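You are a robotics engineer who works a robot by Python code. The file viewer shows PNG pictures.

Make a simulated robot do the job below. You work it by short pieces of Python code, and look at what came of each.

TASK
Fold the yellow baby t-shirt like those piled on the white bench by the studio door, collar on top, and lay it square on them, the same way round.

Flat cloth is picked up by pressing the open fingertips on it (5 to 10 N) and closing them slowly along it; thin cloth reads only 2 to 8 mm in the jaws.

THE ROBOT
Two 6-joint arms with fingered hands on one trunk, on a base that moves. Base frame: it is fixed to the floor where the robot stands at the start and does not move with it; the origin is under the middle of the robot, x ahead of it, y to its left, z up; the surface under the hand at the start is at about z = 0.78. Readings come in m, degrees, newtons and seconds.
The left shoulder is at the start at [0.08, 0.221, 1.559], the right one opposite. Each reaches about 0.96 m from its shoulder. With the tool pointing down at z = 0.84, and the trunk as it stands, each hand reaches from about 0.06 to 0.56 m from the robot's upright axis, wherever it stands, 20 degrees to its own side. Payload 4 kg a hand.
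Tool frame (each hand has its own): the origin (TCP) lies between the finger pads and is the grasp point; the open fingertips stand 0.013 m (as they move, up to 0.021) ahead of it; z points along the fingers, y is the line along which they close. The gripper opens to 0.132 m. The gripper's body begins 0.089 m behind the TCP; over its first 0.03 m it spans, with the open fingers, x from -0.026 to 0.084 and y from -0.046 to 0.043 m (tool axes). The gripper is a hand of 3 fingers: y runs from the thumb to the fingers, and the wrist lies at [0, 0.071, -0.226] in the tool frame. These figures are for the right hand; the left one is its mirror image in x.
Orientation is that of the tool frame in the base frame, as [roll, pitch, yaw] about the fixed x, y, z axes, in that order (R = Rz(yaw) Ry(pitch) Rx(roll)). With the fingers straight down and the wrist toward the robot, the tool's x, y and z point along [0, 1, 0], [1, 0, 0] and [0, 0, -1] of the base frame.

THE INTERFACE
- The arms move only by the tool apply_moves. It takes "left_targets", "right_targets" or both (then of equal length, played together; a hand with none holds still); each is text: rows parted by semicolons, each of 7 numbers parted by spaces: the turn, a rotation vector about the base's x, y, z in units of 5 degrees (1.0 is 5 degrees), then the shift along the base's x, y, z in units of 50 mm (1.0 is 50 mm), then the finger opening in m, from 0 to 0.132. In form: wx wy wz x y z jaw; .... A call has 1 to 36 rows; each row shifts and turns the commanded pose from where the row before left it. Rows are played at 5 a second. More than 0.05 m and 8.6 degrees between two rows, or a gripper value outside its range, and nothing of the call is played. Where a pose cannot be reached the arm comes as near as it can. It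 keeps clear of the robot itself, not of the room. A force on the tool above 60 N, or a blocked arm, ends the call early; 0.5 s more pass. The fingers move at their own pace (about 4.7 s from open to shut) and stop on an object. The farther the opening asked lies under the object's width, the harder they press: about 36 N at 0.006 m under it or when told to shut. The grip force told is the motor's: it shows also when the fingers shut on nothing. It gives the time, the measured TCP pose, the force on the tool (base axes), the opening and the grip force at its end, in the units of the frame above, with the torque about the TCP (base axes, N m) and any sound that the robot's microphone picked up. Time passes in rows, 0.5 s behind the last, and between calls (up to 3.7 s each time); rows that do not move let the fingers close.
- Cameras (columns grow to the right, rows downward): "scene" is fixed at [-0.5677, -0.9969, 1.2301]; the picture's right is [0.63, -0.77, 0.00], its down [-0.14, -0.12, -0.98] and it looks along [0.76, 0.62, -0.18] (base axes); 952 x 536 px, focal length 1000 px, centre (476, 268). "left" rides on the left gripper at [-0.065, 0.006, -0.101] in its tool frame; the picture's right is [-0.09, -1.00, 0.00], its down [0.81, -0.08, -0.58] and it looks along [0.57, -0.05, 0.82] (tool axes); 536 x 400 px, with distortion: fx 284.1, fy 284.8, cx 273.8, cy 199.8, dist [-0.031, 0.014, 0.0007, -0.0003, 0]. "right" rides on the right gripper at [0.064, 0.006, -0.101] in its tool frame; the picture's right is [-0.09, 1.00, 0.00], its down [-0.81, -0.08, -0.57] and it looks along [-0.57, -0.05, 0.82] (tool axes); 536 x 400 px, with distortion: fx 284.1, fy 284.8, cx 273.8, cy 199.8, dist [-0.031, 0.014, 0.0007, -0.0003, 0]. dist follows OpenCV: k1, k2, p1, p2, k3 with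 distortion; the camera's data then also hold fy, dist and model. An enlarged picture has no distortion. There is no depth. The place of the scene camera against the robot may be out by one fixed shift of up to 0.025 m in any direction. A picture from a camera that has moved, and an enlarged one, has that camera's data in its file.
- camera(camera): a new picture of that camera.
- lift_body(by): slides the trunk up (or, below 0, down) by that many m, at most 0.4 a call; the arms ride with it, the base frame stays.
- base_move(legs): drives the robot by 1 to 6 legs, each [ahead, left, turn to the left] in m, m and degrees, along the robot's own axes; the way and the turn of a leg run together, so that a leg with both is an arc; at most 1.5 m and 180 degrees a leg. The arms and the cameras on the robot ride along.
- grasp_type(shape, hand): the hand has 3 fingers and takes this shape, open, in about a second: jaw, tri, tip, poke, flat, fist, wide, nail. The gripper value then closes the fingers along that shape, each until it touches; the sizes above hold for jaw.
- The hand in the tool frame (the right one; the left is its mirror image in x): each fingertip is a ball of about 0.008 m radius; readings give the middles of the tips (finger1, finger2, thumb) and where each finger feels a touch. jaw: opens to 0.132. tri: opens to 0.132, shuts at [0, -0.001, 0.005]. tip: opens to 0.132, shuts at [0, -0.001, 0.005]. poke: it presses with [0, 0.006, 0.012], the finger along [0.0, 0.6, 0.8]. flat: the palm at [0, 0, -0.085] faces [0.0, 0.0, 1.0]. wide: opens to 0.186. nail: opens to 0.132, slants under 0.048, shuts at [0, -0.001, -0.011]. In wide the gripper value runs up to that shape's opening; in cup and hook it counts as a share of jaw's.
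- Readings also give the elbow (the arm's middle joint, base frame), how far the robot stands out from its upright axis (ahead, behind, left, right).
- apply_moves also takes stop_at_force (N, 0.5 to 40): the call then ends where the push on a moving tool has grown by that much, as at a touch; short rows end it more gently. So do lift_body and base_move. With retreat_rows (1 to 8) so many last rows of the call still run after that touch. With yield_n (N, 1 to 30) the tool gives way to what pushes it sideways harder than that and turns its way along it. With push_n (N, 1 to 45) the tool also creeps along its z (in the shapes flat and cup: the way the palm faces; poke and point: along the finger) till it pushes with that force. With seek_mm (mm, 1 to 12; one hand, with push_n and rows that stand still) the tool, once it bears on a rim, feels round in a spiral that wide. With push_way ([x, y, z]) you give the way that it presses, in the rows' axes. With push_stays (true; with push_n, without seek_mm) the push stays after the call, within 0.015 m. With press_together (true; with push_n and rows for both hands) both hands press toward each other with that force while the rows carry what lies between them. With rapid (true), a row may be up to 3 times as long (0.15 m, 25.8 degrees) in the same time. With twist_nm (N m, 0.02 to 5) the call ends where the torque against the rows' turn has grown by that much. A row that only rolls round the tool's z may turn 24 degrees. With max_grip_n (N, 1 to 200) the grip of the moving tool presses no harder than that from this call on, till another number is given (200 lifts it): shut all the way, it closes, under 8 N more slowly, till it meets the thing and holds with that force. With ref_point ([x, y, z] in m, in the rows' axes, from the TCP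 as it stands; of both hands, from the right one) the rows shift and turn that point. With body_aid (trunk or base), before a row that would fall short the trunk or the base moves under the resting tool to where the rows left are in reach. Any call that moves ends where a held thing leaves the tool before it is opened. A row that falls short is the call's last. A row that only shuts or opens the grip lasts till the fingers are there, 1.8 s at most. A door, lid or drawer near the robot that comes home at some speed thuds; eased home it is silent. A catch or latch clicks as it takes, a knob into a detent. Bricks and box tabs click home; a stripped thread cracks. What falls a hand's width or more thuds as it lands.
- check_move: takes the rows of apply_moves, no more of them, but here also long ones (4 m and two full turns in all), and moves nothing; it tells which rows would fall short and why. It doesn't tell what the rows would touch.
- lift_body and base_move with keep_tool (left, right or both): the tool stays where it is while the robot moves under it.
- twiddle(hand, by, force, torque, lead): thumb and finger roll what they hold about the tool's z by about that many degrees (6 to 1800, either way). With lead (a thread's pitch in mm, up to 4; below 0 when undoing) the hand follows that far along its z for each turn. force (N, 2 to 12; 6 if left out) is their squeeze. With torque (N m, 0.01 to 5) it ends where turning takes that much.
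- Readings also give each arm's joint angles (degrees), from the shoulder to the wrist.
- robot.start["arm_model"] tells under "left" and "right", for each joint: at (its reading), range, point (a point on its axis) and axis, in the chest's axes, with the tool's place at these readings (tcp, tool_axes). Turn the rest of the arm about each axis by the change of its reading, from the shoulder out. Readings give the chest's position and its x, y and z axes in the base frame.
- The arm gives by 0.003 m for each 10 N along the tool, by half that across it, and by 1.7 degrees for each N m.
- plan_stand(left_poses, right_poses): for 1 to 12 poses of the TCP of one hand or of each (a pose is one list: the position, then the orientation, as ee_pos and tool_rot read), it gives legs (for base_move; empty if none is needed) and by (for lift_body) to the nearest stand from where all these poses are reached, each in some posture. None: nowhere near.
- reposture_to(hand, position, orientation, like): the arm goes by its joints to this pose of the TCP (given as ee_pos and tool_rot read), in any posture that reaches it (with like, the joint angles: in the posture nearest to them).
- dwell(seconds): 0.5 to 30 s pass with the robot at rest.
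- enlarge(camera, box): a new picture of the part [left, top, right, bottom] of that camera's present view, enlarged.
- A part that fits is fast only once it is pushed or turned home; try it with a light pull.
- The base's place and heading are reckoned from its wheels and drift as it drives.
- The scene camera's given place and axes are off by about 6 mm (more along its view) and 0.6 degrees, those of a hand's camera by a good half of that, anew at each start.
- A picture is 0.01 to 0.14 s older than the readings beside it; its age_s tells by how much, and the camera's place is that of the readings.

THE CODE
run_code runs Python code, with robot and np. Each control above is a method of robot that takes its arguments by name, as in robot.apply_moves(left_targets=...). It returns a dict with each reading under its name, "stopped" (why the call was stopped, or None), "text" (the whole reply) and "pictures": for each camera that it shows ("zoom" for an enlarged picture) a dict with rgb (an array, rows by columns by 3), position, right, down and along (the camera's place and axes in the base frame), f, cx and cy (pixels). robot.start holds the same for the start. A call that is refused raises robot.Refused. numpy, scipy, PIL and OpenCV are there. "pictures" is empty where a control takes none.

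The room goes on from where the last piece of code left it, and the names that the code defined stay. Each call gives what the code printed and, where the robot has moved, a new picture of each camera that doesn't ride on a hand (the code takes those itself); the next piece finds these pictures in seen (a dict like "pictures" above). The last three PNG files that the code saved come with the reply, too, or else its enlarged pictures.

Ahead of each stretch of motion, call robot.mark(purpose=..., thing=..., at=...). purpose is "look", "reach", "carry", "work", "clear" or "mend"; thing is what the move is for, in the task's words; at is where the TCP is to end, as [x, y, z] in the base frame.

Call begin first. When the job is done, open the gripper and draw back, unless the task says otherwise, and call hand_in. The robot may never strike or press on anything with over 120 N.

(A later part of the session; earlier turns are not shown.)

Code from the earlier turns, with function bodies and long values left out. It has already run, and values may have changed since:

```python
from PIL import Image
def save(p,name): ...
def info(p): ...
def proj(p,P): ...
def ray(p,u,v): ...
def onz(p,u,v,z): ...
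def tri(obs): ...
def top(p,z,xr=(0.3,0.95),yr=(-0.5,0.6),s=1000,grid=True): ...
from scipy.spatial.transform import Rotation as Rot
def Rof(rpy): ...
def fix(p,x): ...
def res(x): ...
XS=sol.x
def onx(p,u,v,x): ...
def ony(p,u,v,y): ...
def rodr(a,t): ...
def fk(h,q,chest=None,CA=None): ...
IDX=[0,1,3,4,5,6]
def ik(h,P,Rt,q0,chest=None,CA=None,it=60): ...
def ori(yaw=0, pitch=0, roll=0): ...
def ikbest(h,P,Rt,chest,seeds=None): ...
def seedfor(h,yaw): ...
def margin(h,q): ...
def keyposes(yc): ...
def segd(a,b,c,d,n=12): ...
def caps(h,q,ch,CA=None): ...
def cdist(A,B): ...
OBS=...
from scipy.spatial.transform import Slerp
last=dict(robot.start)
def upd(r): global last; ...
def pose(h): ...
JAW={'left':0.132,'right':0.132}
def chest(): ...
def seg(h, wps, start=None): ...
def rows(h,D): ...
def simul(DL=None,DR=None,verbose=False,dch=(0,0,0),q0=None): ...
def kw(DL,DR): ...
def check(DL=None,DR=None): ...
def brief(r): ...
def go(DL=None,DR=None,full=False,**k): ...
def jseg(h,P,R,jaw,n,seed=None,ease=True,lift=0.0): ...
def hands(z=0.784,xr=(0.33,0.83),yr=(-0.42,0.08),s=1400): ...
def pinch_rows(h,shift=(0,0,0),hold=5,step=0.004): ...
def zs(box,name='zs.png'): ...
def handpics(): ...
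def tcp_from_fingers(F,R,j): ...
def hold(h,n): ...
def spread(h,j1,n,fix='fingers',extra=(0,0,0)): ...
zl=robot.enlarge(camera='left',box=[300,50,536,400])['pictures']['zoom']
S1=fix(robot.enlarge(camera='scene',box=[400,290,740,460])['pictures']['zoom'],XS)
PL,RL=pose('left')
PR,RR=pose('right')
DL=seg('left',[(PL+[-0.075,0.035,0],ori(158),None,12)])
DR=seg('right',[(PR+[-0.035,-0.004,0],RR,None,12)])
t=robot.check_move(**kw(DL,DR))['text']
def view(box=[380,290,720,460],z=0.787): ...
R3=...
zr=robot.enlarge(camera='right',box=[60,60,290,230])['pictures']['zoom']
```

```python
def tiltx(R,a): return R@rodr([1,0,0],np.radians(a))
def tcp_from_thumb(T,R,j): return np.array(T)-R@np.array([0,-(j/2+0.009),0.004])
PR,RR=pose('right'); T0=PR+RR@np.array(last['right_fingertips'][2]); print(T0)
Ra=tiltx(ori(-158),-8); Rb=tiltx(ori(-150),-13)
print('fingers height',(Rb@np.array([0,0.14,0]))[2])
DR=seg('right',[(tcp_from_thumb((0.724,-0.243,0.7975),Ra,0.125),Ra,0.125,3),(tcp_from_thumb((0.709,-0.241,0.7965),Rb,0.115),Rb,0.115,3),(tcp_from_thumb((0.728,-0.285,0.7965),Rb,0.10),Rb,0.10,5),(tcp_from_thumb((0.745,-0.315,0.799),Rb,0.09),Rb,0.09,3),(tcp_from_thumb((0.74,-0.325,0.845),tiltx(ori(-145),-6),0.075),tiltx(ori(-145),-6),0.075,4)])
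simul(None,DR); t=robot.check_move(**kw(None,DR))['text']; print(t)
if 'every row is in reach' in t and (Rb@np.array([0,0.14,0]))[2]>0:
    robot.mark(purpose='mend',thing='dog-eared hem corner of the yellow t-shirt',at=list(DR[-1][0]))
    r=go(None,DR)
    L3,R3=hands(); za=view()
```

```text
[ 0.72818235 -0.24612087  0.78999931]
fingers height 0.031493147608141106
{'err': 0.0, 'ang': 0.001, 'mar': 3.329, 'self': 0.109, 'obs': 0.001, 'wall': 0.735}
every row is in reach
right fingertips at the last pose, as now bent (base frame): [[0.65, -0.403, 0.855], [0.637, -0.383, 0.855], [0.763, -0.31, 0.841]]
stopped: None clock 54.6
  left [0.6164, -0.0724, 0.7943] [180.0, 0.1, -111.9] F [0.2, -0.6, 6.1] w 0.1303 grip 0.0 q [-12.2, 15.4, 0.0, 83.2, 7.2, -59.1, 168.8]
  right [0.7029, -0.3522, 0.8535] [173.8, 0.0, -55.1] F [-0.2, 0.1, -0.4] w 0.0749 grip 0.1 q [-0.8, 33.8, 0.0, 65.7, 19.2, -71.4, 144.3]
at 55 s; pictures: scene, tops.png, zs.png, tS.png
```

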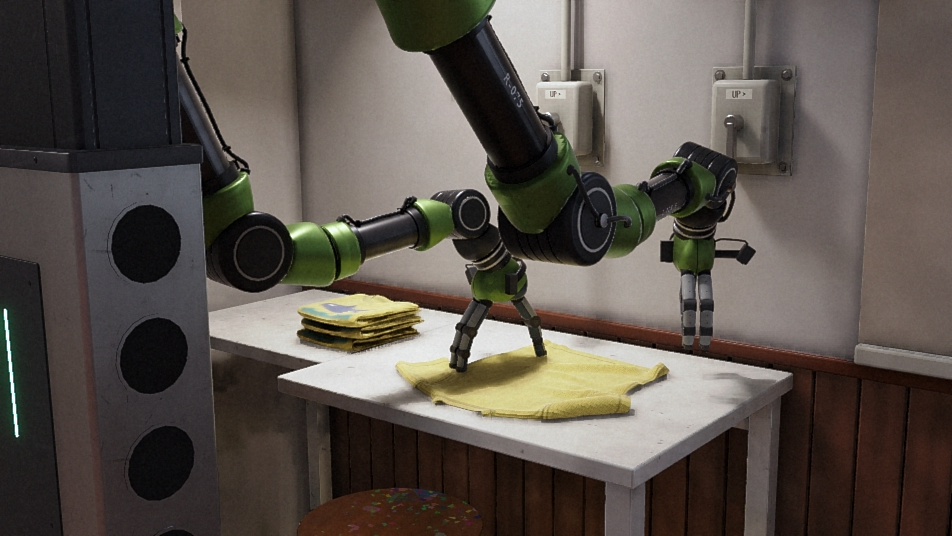

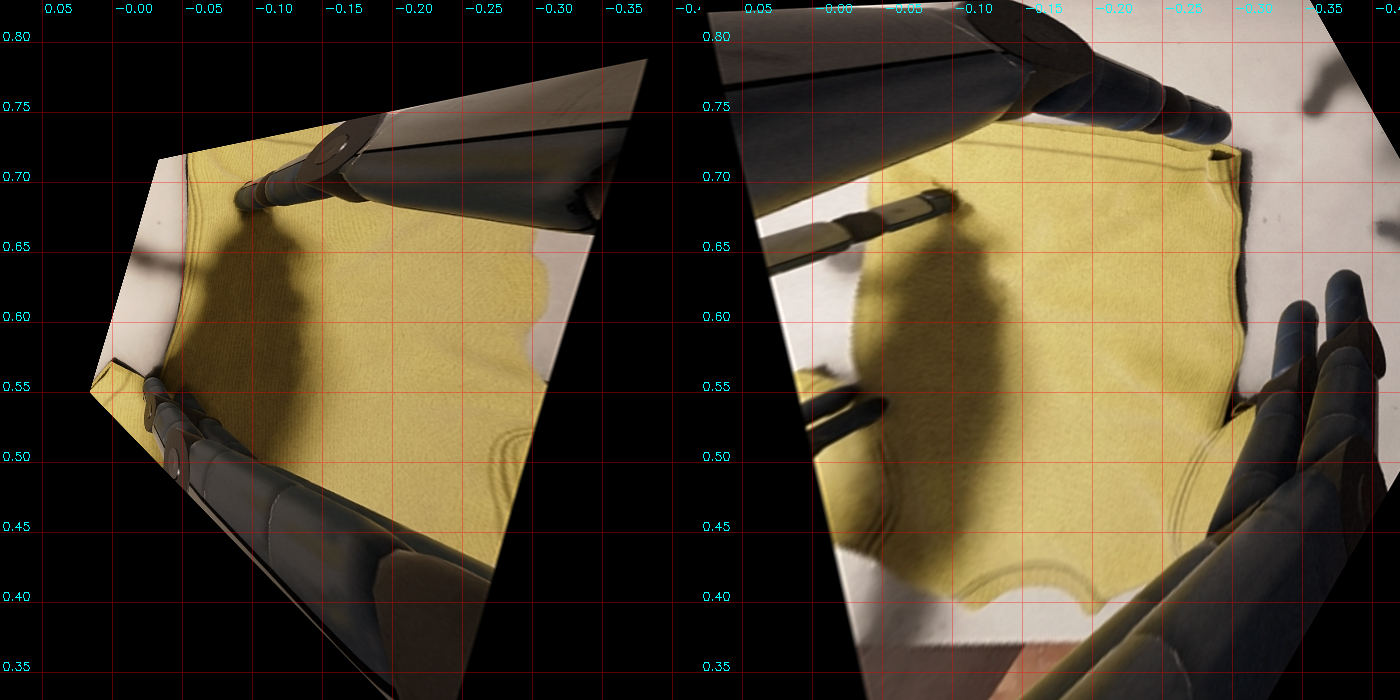

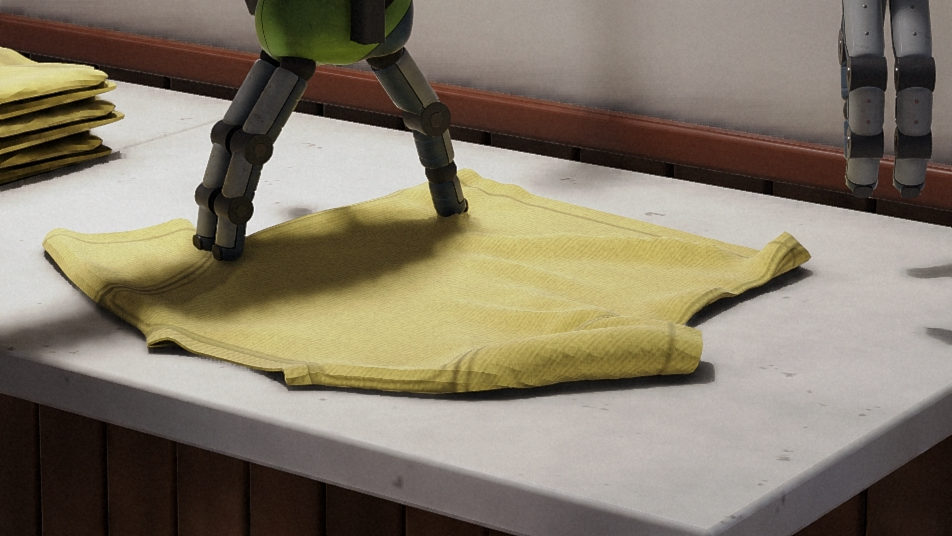

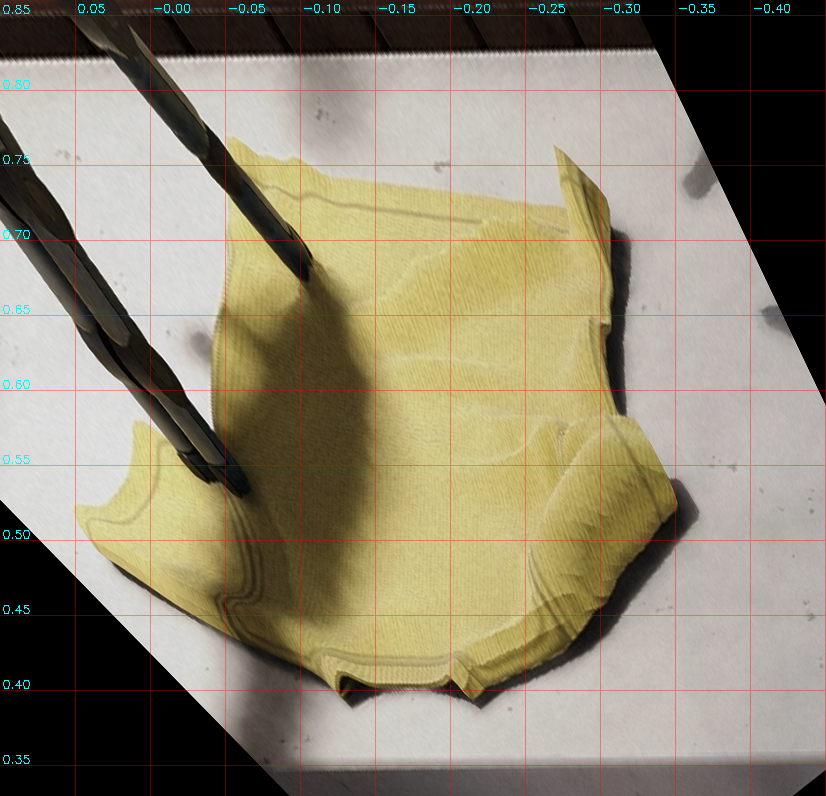

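```python
def simul2(DL=None,DR=None,verbose=False,dch=(0,0,0),q0=None,skip=0):
    ch,CA=chest(); ch=ch+np.array(dch); q={h:np.array(last[h+'_joint angles'],float) for h in ('left','right')} if q0 is None else dict(q0)
    n=len(DL or DR); w=dict(err=0,ang=0,mar=99,self=9,obs=9,wall=0)
    for i in range(n):
        s=''
        for h,D in (('left',DL),('right',DR)):
            if D:
                q[h],e,a,pts=ik(h,D[i][0],D[i][1],q[h],ch,CA); w['err']=max(w['err'],e); w['ang']=max(w['ang'],a); w['mar']=min(w['mar'],margin(h,q[h])); w['wall']=max(w['wall'],pts[5][0]+0.05)
                s+=' %s e%.3f a%.1f %s'%(h[0],e,a,q[h][IDX].round(0).astype(int))
        A=caps('left',q['left'],ch,CA);B=caps('right',q['right'],ch,CA); sd=cdist(A,B); od=cdist(A+B,OBS)
        w['self']=min(w['self'],sd)
        if i>=skip: w['obs']=min(w['obs'],od)
        if verbose: print(i,s,'self %.3f obs %.3f'%(sd,od))
    print({k:round(float(v),3) for k,v in w.items()}); w['q']=q; return w
def safe(DL,DR,skip=0,verbose=False,selfmin=0.005):
    w=simul2(DL,DR,skip=skip,verbose=verbose); t=robot.check_move(**kw(DL,DR))['text']; print(t.split('\n')[0] if 'every row' in t else t)
    return 'every row is in reach' in t and w['obs']>0.02 and w['self']>selfmin and w['err']<0.003
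PL,RL=pose('left')
DL=seg('left',[(PL+[0,0,0.035],ori(156),0.115,3),((0.66,-0.17,0.885),ori(135),0.07,7),((0.697,-0.292,0.895),ori(108),0.022,9)])
DR=seg('right',[((0.64,-0.352,0.875),ori(-141),0.065,4),((0.49,-0.325,0.90),ori(-125),0.04,15)])
ok=safe(DL,DR,skip=2,verbose=True)
```

```text
0  l e0.000 a0.0 [-12  16  84   8 -61 168] r e0.000 a0.0 [  0  31  71  21 -73 143] self 0.200 obs 0.017
1  l e0.000 a0.0 [-12  17  85   8 -63 167] r e0.000 a0.0 [  0  28  77  22 -75 143] self 0.196 obs 0.034
2  l e0.000 a0.0 [-12  17  87   9 -65 167] r e0.000 a0.0 [  1  25  82  24 -76 142] self 0.194 obs 0.050
3  l e0.000 a0.0 [-13  18  86  10 -66 165] r e0.000 a0.0 [  1  22  88  25 -78 141] self 0.179 obs 0.066
4  l e0.000 a0.0 [-14  20  84  11 -66 163] r e0.000 a0.0 [  1  20  90  26 -79 141] self 0.162 obs 0.074
5  l e0.000 a0.0 [-15  22  83  13 -67 161] r e0.000 a0.0 [  1  19  92  26 -80 141] self 0.146 obs 0.083
6  l e0.000 a0.0 [-16  24  81  14 -68 159] r e0.000 a0.0 [  1  18  94  26 -81 140] self 0.131 obs 0.083
7  l e0.000 a0.0 [-17  26  79  15 -69 157] r e0.000 a0.0 [  1  16  96  27 -83 140] self 0.119 obs 0.080
8  l e0.000 a0.0 [-17  28  77  17 -69 155] r e0.000 a0.0 [  1  15  98  27 -84 139] self 0.108 obs 0.080
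9  l e0.000 a0.0 [-18  30  75  18 -70 152] r e0.000 a0.0 [  1  14 100  28 -85 139] self 0.099 obs 0.084
10  l e0.000 a0.0 [-19  32  73  19 -70 150] r e0.000 a0.0 [  1  13 102  28 -86 138] self 0.092 obs 0.095
11  l e0.000 a0.0 [-20  34  70  21 -69 147] r e0.000 a0.0 [  0  11 104  29 -87 138] self 0.087 obs 0.097
12  l e0.000 a0.0 [-21  36  66  22 -69 145] r e0.000 a0.0 [  0  10 106  29 -88 138] self 0.085 obs 0.100
13  l e0.000 a0.0 [-21  38  63  24 -69 142] r e0.000 a0.0 [  0   9 108  29 -89 137] self 0.085 obs 0.097
14  l e0.000 a0.0 [-22  40  59  25 -68 139] r e0.000 a0.0 [  0   8 110  30 -90 137] self 0.088 obs 0.083
15  l e0.000 a0.0 [-23  43  55  27 -67 136] r e0.000 a0.0 [  0   7 112  30 -91 136] self 0.093 obs 0.070
16  l e0.000 a0.0 [-24  45  50  28 -67 133] r e0.000 a0.0 [  0   5 114  31 -92 136] self 0.100 obs 0.057
17  l e0.000 a0.0 [-24  48  45  30 -65 130] r e0.000 a0.0 [  0   4 115  31 -93 136] self 0.104 obs 0.044
18  l e0.000 a0.0 [-25  52  38  32 -64 126] r e0.000 a0.0 [  0   3 117  32 -94 135] self 0.104 obs 0.032
{'err': 0.0, 'ang': 0.001, 'mar': 4.018, 'self': 0.085, 'obs': 0.032, 'wall': 0.725}
every row is in reach
at 55 s; pictures: scene
```

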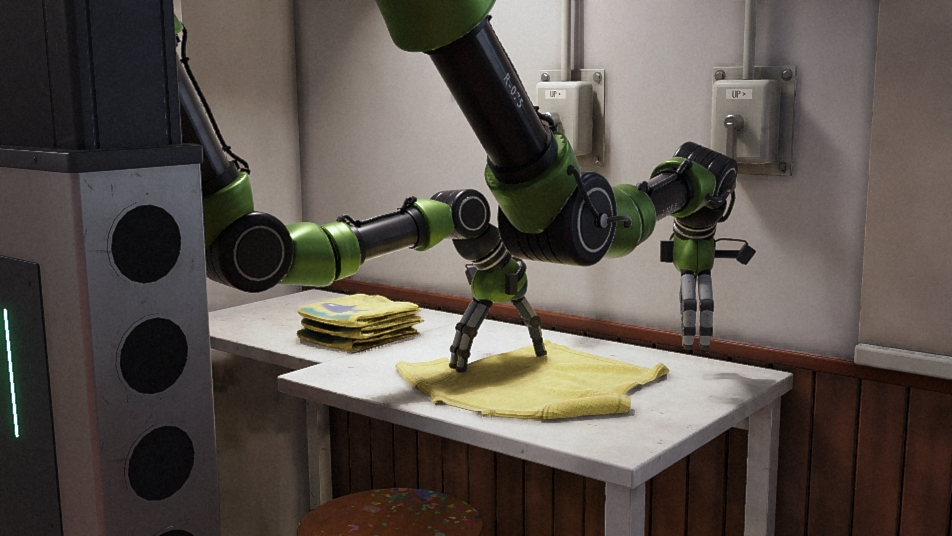

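```python
DL=seg('left',[(PL+[0,0,0.035],ori(156),0.115,3),((0.655,-0.17,0.885),ori(135),0.07,7),((0.692,-0.29,0.888),ori(110),0.022,9)])
DR=seg('right',[((0.64,-0.352,0.875),ori(-141),0.065,4),((0.49,-0.325,0.90),ori(-125),0.04,15)])
if safe(DL,DR,skip=2):
    robot.mark(purpose='reach',thing='right sleeve and hem corner of the yellow t-shirt',at=[0.49,-0.325,0.90])
    r=go(DL,DR)
    za=view(); L4,R4=hands(z=0.788)
```

```text
{'err': 0.0, 'ang': 0.001, 'mar': 4.018, 'self': 0.082, 'obs': 0.039, 'wall': 0.718}
every row is in reach
stopped: None clock 60.0
  left [0.6916, -0.2889, 0.8862] [179.8, -0.2, -160.1] F [0.0, -0.2, 0.3] w 0.0227 grip 0.1 q [-25.3, 48.3, 0.0, 44.2, 30.0, -65.1, 129.0]
  right [0.4899, -0.3239, 0.8993] [-179.7, -0.3, -35.1] F [0.0, -0.3, 0.5] w 0.0396 grip 0.1 q [-0.9, 2.1, 0.0, 118.4, 31.4, -93.2, 135.4]
at 60 s; pictures: scene, tS.png, hands.png, tops.png
```

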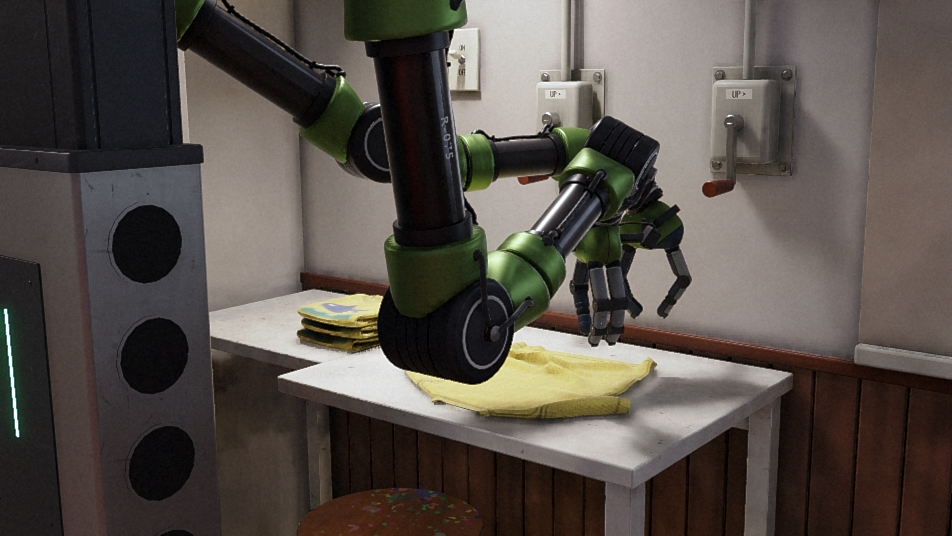

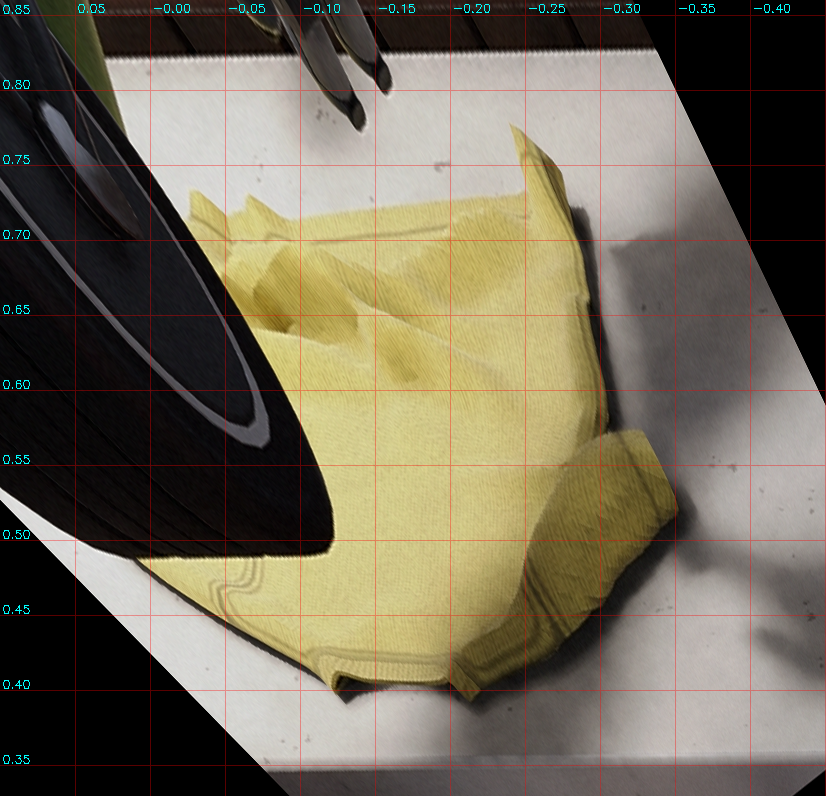

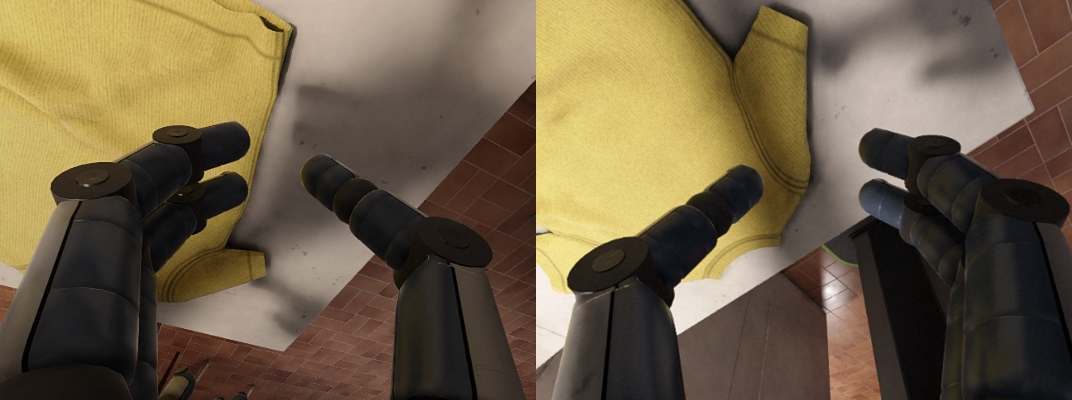

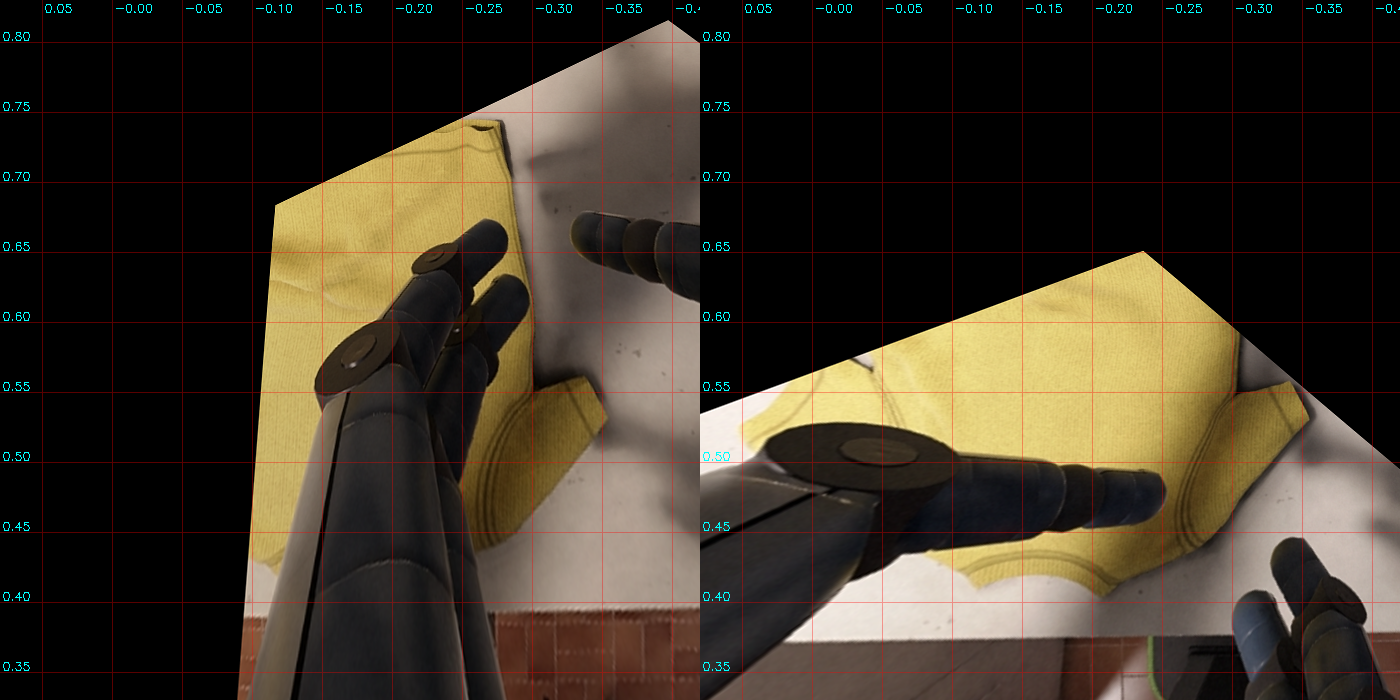

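```python
def zh(cam,box): return robot.enlarge(camera=cam,box=box)['pictures']['zoom']
def pair(a,b,name='zlr.png'): Image.fromarray(np.hstack([a['rgb'],b['rgb']]).astype(np.uint8)).resize((1608,594),Image.LANCZOS).save(name)
zl=zh('left',[150,220,290,320]); zr=zh('right',[150,0,330,130]); pair(zl,zr)
zb=zs([480,330,680,430],'zs1.png')
print('lower corner',tri([(L4,263,252),(R4,227,6)]))
print('cuff hinge',tri([(L4,266,278),(R4,271,27)]))
print('armpit',tri([(L4,226,247),(R4,197,62)]))
print('collar R',onz(R4,185,279,0.786),'collar L',onz(R4,28,293,0.786))
print('hem corner',[onz(L4,*uv,0.79).round(3) for uv in [(291,27),(278,85),(256,170)]])
```

```text
lower corner (array([ 0.55735194, -0.34011389,  0.78303286]), [np.float64(0.0005558240807029529), np.float64(0.0005558240807030951)])
cuff hinge (array([ 0.53088638, -0.35489317,  0.79104228]), [np.float64(9.458487461461215e-05), np.float64(9.458487461459162e-05)])
armpit (array([ 0.54852688, -0.30235161,  0.78458692]), [np.float64(0.0009445529648545105), np.float64(0.000944552964854466)])
collar R [ 0.40672461 -0.1174978   0.786     ] collar L [0.51374545 0.05227948 0.786     ]
hem corner [array([ 0.743, -0.276,  0.79 ]), array([ 0.71 , -0.283,  0.79 ]), array([ 0.645, -0.295,  0.79 ])]
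at 60 s; pictures: zlr.png, zs1.png
```

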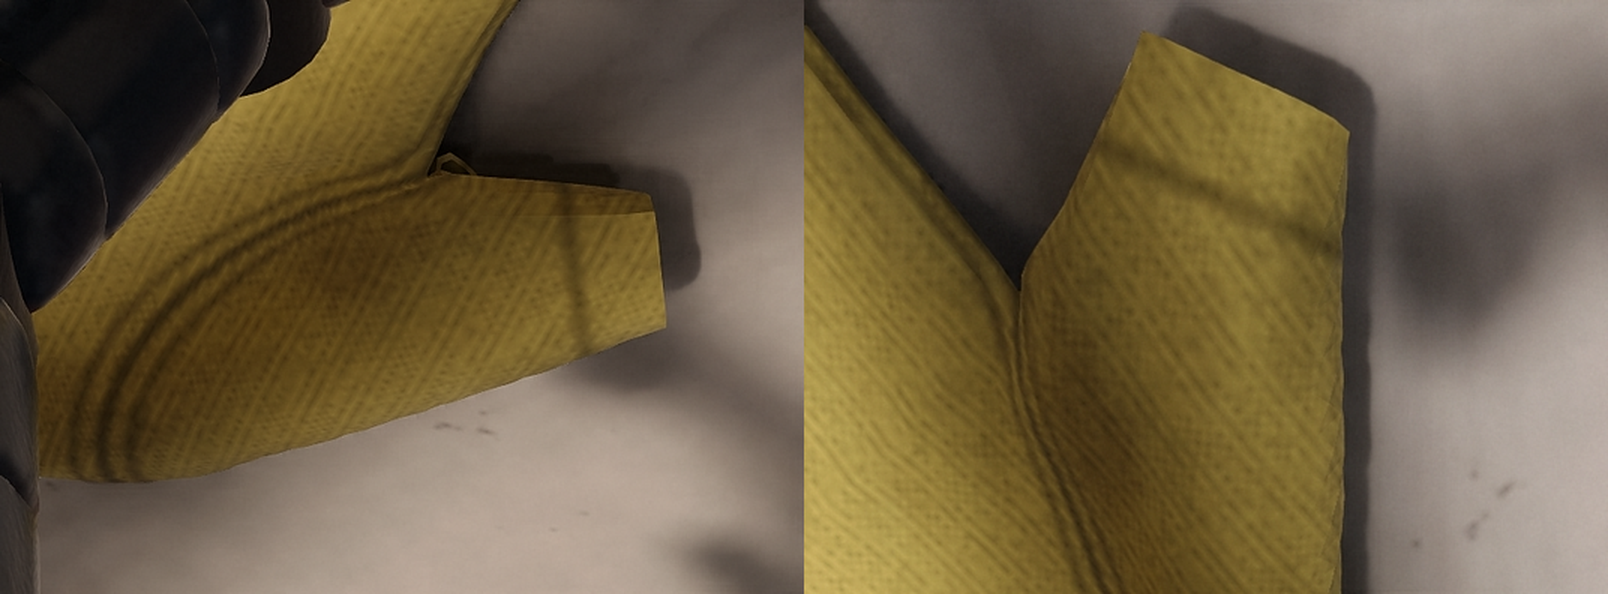

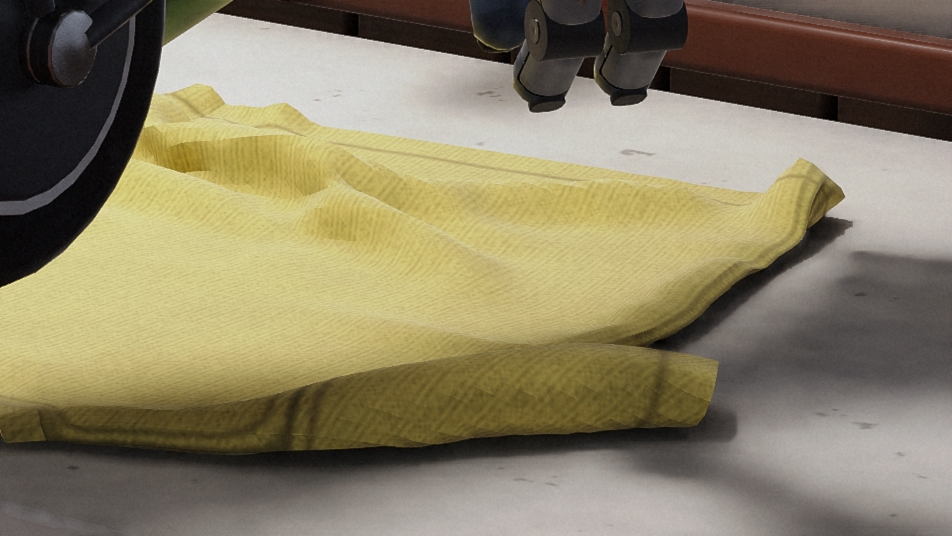

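```python
GL=np.array([0.705,-0.277,0.806]); GR=np.array([0.526,-0.341,0.815])
DL=seg('left',[(GL+[0,0,0.065],ori(108),0.022,4)]); DR=seg('right',[(GR+[0,0,0.065],ori(-100),0.032,4)])
ok=safe(DL,DR,verbose=True)
q=simul2(DL,DR)['q']
# the fold that follows, with the trunk lower
def arc(h,P0,P1,R0_,R1,hgt,n):
    sl=Slerp([0,1],Rot.from_matrix([R0_,R1])); out=[]
    for k in range(1,n+1):
        s=k/n; a=np.pi*s; u=(1-np.cos(a))/2
        P=np.array(P0)+(np.array(P1)-np.array(P0))*np.array([u,u,s])+[0,0,hgt*np.sin(a)]
        out.append((P,sl(s).as_matrix(),0.0))
    return out
AL=arc('left',(0.705,-0.268,0.793),(0.709,-0.197,0.809),ori(108),ori(100,0,-45),0.03,16); AR=arc('right',(0.526,-0.327,0.795),(0.532,-0.168,0.812),ori(-100),ori(-92,0,-12),0.062,16)
simul2([(GL-[0,0,0.013],ori(108),0)]+AL,[(GR-[0,0,0.02],ori(-100),0)]+AR,True,dch=(0,0,-0.065),q0=q);
```

```text
0  l e0.000 a0.0 [-25  51  39  31 -63 126] r e0.000 a0.0 [  1   5 114  35 -96 129] self 0.097 obs 0.042
1  l e0.000 a0.0 [-24  52  36  32 -62 125] r e0.000 a0.0 [  2   7 111  37 -98 123] self 0.089 obs 0.045
2  l e0.000 a0.0 [-24  53  34  33 -61 123] r e0.000 a0.0 [   2    9  107   40 -101  117] self 0.082 obs 0.047
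3  l e0.000 a0.0 [-24  54  30  34 -60 121] r e0.000 a0.0 [   3   11  103   41 -104  111] self 0.075 obs 0.049
{'err': 0.0, 'ang': 0.001, 'mar': 10.648, 'self': 0.075, 'obs': 0.042, 'wall': 0.733}
every row is in reach
{'err': 0.0, 'ang': 0.001, 'mar': 10.648, 'self': 0.075, 'obs': 0.042, 'wall': 0.733}
0  l e0.000 a0.0 [-24  56  25  35 -57 118] r e0.000 a0.0 [   3   10  101   41 -102  109] self 0.075 obs 0.084
1  l e0.000 a0.0 [-22  51  34  37 -61 118] r e0.000 a0.0 [   1   11  103   40 -103  112] self 0.074 obs 0.098
2  l e0.000 a0.0 [-21  49  38  40 -63 117] r e0.000 a0.0 [   0   12  104   39 -104  113] self 0.074 obs 0.093
3  l e0.000 a0.0 [-20  48  41  43 -64 116] r e0.000 a0.0 [  -2   13  105   39 -106  115] self 0.074 obs 0.082
4  l e0.000 a0.0 [-18  46  44  46 -66 115] r e0.000 a0.0 [  -3   14  106   38 -107  117] self 0.073 obs 0.070
5  l e0.000 a0.0 [-17  45  46  49 -67 114] r e0.000 a0.0 [  -5   14  106   37 -107  118] self 0.071 obs 0.059
6  l e0.000 a0.0 [-16  44  47  53 -68 112] r e0.000 a0.0 [  -7   15  106   36 -108  120] self 0.069 obs 0.049
7  l e0.000 a0.0 [-14  43  48  56 -69 110] r e0.000 a0.0 [ -10   16  106   35 -107  121] self 0.067 obs 0.041
8  l e0.000 a0.0 [-13  43  48  60 -70 108] r e0.000 a0.0 [ -12   17  105   34 -107  122] self 0.065 obs 0.033
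9  l e0.000 a0.0 [-11  42  48  63 -71 105] r e0.000 a0.0 [ -14   18  104   32 -107  123] self 0.063 obs 0.025
10  l e0.000 a0.0 [-10  42  47  67 -72 102] r e0.000 a0.0 [ -16   18  103   31 -106  124] self 0.060 obs 0.019
11  l e0.000 a0.0 [ -9  42  45  71 -72  99] r e0.000 a0.0 [ -18   19  101   30 -105  124] self 0.059 obs 0.018
12  l e0.000 a0.0 [ -7  43  42  74 -73  96] r e0.000 a0.0 [ -20   19  100   29 -103  124] self 0.057 obs 0.022
13  l e0.000 a0.0 [ -6  44  38  78 -74  92] r e0.000 a0.0 [ -21   20   98   28 -102  124] self 0.056 obs 0.031
14  l e0.000 a0.0 [ -5  45  32  82 -75  87] r e0.000 a0.0 [ -22   20   96   27 -101  124] self 0.055 obs 0.042
15  l e0.000 a0.0 [ -5  49  24  86 -77  81] r e0.000 a0.0 [-23  20  94  26 -99 123] self 0.055 obs 0.056
16  l e0.004 a0.3 [ -4  56   7  90 -78  70] r e0.000 a0.0 [-23  20  92  25 -98 122] self 0.051 obs 0.070
{'err': 0.004, 'ang': 0.287, 'mar': 5.065, 'self': 0.051, 'obs': 0.018, 'wall': 0.745}
at 60 s; pictures: scene
```

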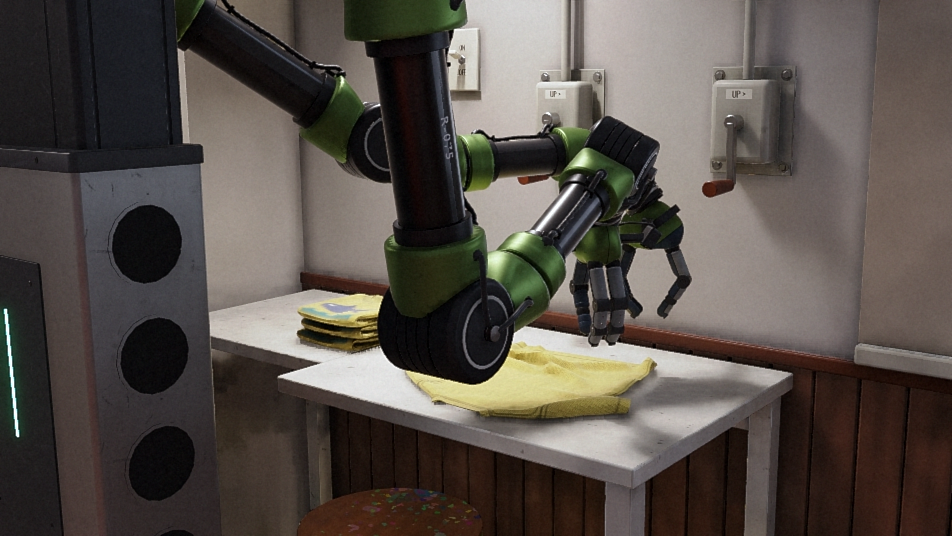

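```python
robot.mark(purpose='reach',thing='right sleeve and hem corner of the yellow t-shirt',at=list(GR))
r=go(DL,DR)
r=upd(robot.lift_body(by=-0.065)); brief(r); print(r['chest position'])
L4,R4=handpics(); zb=zs([520,320,720,432],'zs1.png')
```

```text
stopped: None clock 61.3
  left [0.7054, -0.2764, 0.8708] [-180.0, 0.0, -162.1] F [-0.1, -0.5, -0.1] w 0.0227 grip 0.0 q [-23.7, 51.4, 0.0, 35.6, 32.9, -62.1, 122.3]
  right [0.5258, -0.3412, 0.8802] [180.0, 0.2, -10.0] F [-0.8, 0.3, 0.4] w 0.0317 grip 0.1 q [3.1, 10.6, 0.0, 104.5, 41.3, -104.8, 111.7]
stopped: None clock 62.8
  left [0.7047, -0.2766, 0.8063] [-180.0, 0.0, -162.1] F [0.3, -0.6, 0.2] w 0.0223 grip 0.1 q [-23.7, 51.4, 0.0, 35.7, 32.9, -62.2, 122.3]
  right [0.5252, -0.3409, 0.8157] [180.0, 0.2, -10.1] F [0.2, -0.2, 0.7] w 0.0317 grip 0.0 q [3.1, 10.6, 0.0, 104.5, 41.3, -104.8, 111.7]
[0.0026, -0.1671, 1.2934]
at 63 s; pictures: scene, hands.png, zs1.png
```

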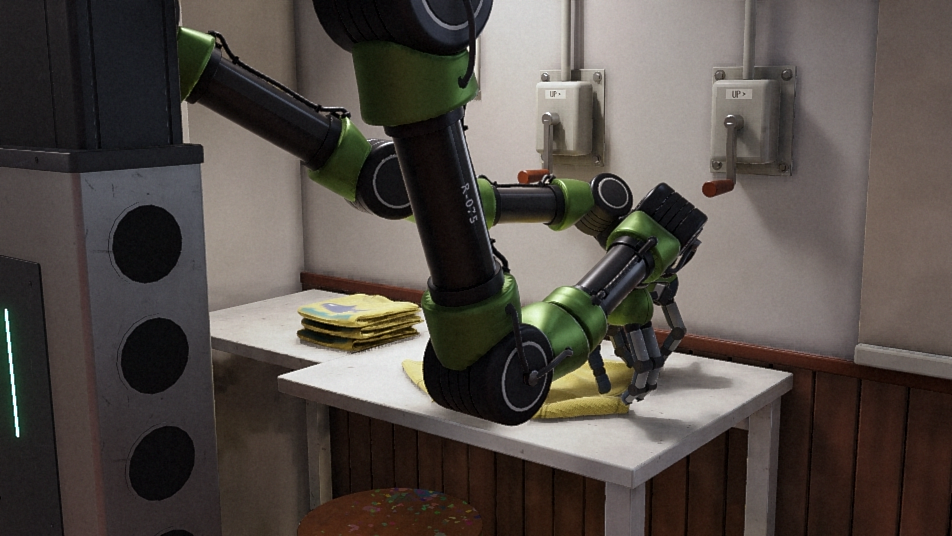

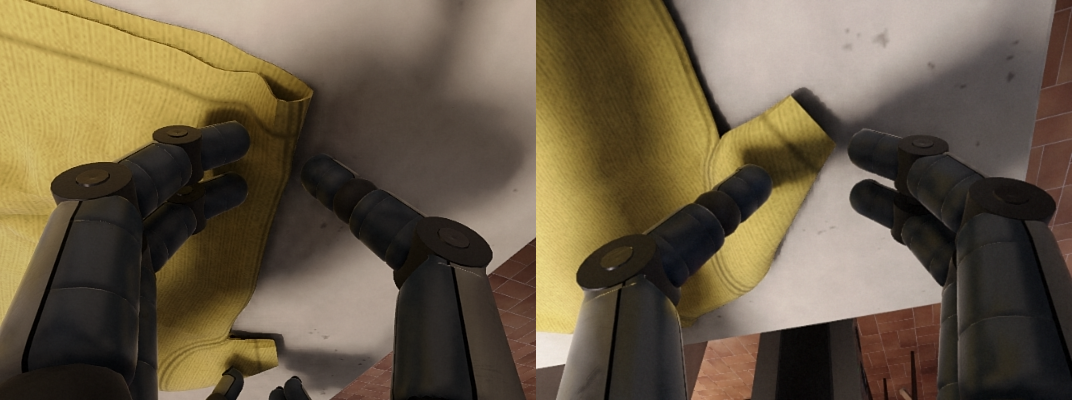

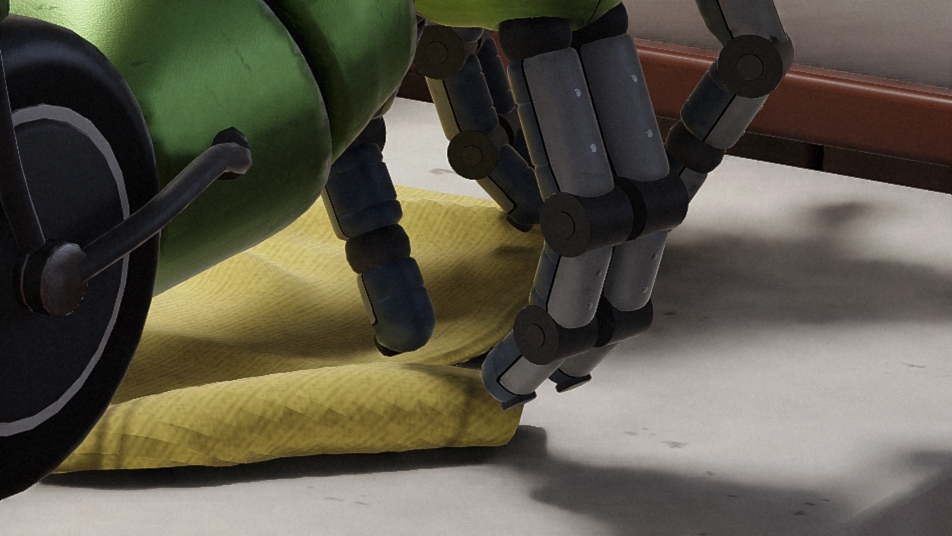

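```python
def pinchD(h,fix,holdn,n,frac=0.85):
    P,R=pose(h); j0=JAW[h]; js=list(np.arange(j0-0.004,0.0119,-0.004))+[0.0]
    sg={'fingers':1,'thumb':-1,None:0}[fix]; d=sg*frac*j0/2*R[:,1]; d[2]=0
    D=[(P+d*(k+1)/len(js),R,j) for k,j in enumerate(js)]
    return [(P,R,j0)]*(holdn+n-len(D))+D+[D[-1]]*3
DL=pinchD('left','fingers',8,7); DR=pinchD('right','thumb',8,7)
DR=DR[:3]+DR[3:]
robot.mark(purpose='reach',thing='right sleeve and hem corner of the yellow t-shirt',at=[0.527,-0.328,0.795])
r=go(DL,DR,push_n=7)
L4,R4=handpics(); zb=zs([520,320,720,432],'zs1.png'); pair(zh('left',[190,70,370,230]),zh('right',[190,70,370,230]))
```

```text
stopped: None clock 66.6
  left [0.7023, -0.2676, 0.791] [-179.9, 0.1, -162.1] F [-1.3, -1.0, 7.2] w 0.0137 grip 36.1 q [-23.0, 50.6, 0.0, 34.4, 33.9, -60.8, 120.3]
  right [0.5279, -0.3279, 0.7915] [180.0, 0.1, -10.1] F [0.2, -1.7, 6.0] w 0.0119 grip 36.0 q [1.4, 10.0, 0.0, 101.0, 40.2, -100.6, 110.2]
at 67 s; pictures: scene, hands.png, zs1.png, zlr.png
```

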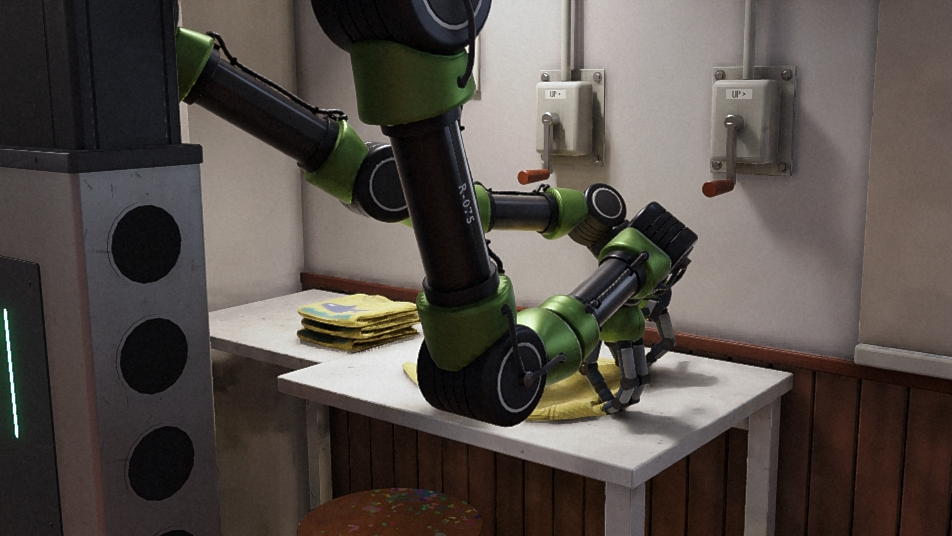

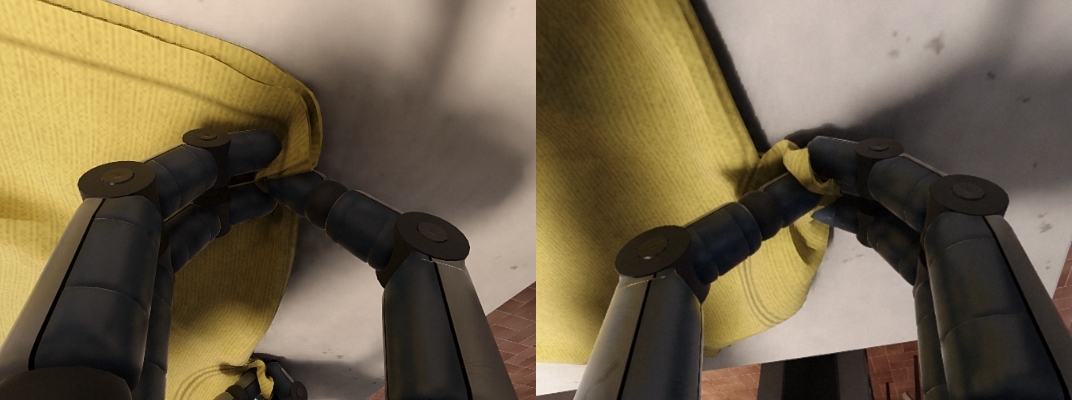

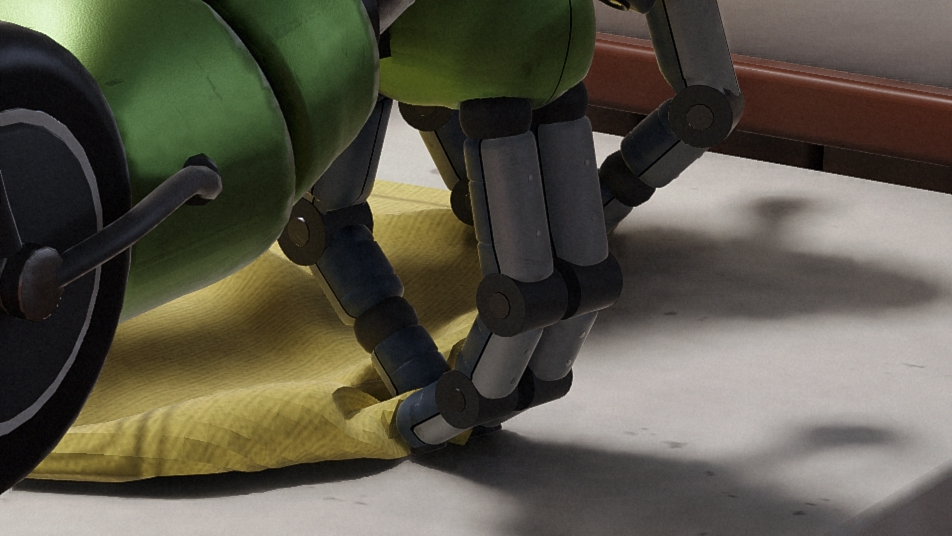

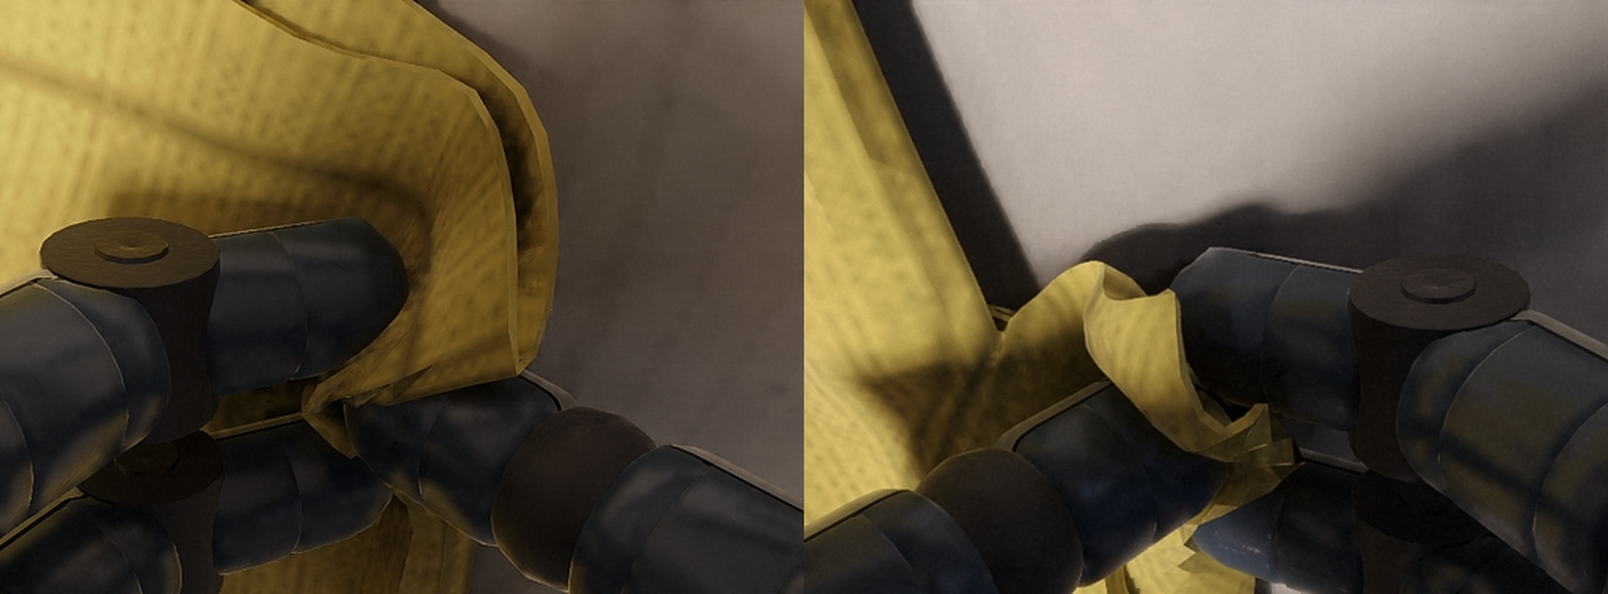

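```python
PL,RL=pose('left'); PR,RR=pose('right')
RL1=tiltx(ori(107),-40); print(RL1[:,2])
RL1=RL1 if RL1[1,2]<0 else tiltx(ori(107),40); print(RL1[:,2])
AL=arc('left',PL+[0,0,0.002],(0.707,-0.196,0.809),RL,RL1,0.03,16); AR=arc('right',PR+[0,0,0.002],(0.533,-0.168,0.813),RR,ori(-92,0,-10),0.062,16)
if safe(AL,AR,verbose=True):
    robot.mark(purpose='work',thing='fold the right side of the yellow t-shirt in',at=[0.533,-0.168,0.813])
    r=go(AL[:8],AR[:8])
    L4,R4=handpics(); zb=zs([440,300,720,457],'zs1.png')
```

```text
[-0.18793291  0.61470085 -0.76604444]
[ 0.18793291 -0.61470085 -0.76604444]
0  l e0.000 a0.0 [-22  50  36  36 -61 119] r e0.000 a0.0 [   1   11  102   40 -102  111] self 0.069 obs 0.099
1  l e0.000 a0.0 [-21  48  41  38 -63 119] r e0.000 a0.0 [   0   12  103   40 -104  113] self 0.068 obs 0.099
2  l e0.000 a0.0 [-20  45  45  40 -64 119] r e0.000 a0.0 [  -1   13  104   39 -105  115] self 0.066 obs 0.089
3  l e0.000 a0.0 [-19  44  49  43 -65 118] r e0.000 a0.0 [  -3   14  105   38 -106  116] self 0.064 obs 0.080
4  l e0.000 a0.0 [-18  42  52  45 -65 117] r e0.000 a0.0 [  -5   15  105   38 -107  118] self 0.061 obs 0.071
5  l e0.000 a0.0 [-17  41  54  48 -66 116] r e0.000 a0.0 [  -7   16  106   37 -107  119] self 0.058 obs 0.063
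6  l e0.000 a0.0 [-16  39  56  51 -66 114] r e0.000 a0.0 [  -9   16  105   36 -107  121] self 0.054 obs 0.056
7  l e0.000 a0.0 [-14  38  58  54 -66 112] r e0.000 a0.0 [ -11   17  105   35 -107  122] self 0.050 obs 0.052
8  l e0.000 a0.0 [-13  37  58  57 -66 110] r e0.000 a0.0 [ -13   18  104   34 -106  123] self 0.047 obs 0.050
9  l e0.000 a0.0 [-12  36  59  60 -66 108] r e0.000 a0.0 [ -15   18  103   33 -105  124] self 0.043 obs 0.049
10  l e0.000 a0.0 [-10  35  59  63 -66 105] r e0.000 a0.0 [ -17   19  101   31 -104  124] self 0.039 obs 0.048
11  l e0.000 a0.0 [ -9  35  58  67 -66 103] r e0.000 a0.0 [ -19   19   99   30 -103  124] self 0.036 obs 0.049
12  l e0.000 a0.0 [ -8  34  57  70 -66 100] r e0.000 a0.0 [ -20   20   98   29 -101  124] self 0.034 obs 0.054
13  l e0.000 a0.0 [ -7  34  56  74 -66  96] r e0.000 a0.0 [ -21   20   96   29 -100  123] self 0.031 obs 0.061
14  l e0.000 a0.0 [ -7  34  54  77 -66  93] r e0.000 a0.0 [-22  20  94  28 -99 123] self 0.030 obs 0.070
15  l e0.000 a0.0 [ -6  34  51  81 -67  89] r e0.000 a0.0 [-22  20  92  27 -97 122] self 0.029 obs 0.080
{'err': 0.0, 'ang': 0.001, 'mar': 7.886, 'self': 0.029, 'obs': 0.048, 'wall': 0.727}
every row is in reach
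stopped: None clock 69.4
  left [0.7037, -0.2315, 0.8268] [-159.9, -0.2, -162.4] F [-0.2, 0.0, 0.2] w 0.0101 grip 35.7 q [-14.4, 36.5, 0.0, 60.1, 53.4, -66.5, 113.3]
  right [0.5307, -0.2477, 0.8624] [175.3, -0.1, -5.8] F [-0.1, -0.1, 0.5] w 0.0101 grip 36.1 q [-11.2, 16.3, 0.0, 105.9, 35.2, -106.9, 122.0]
at 69 s; pictures: scene, hands.png, zs1.png
```

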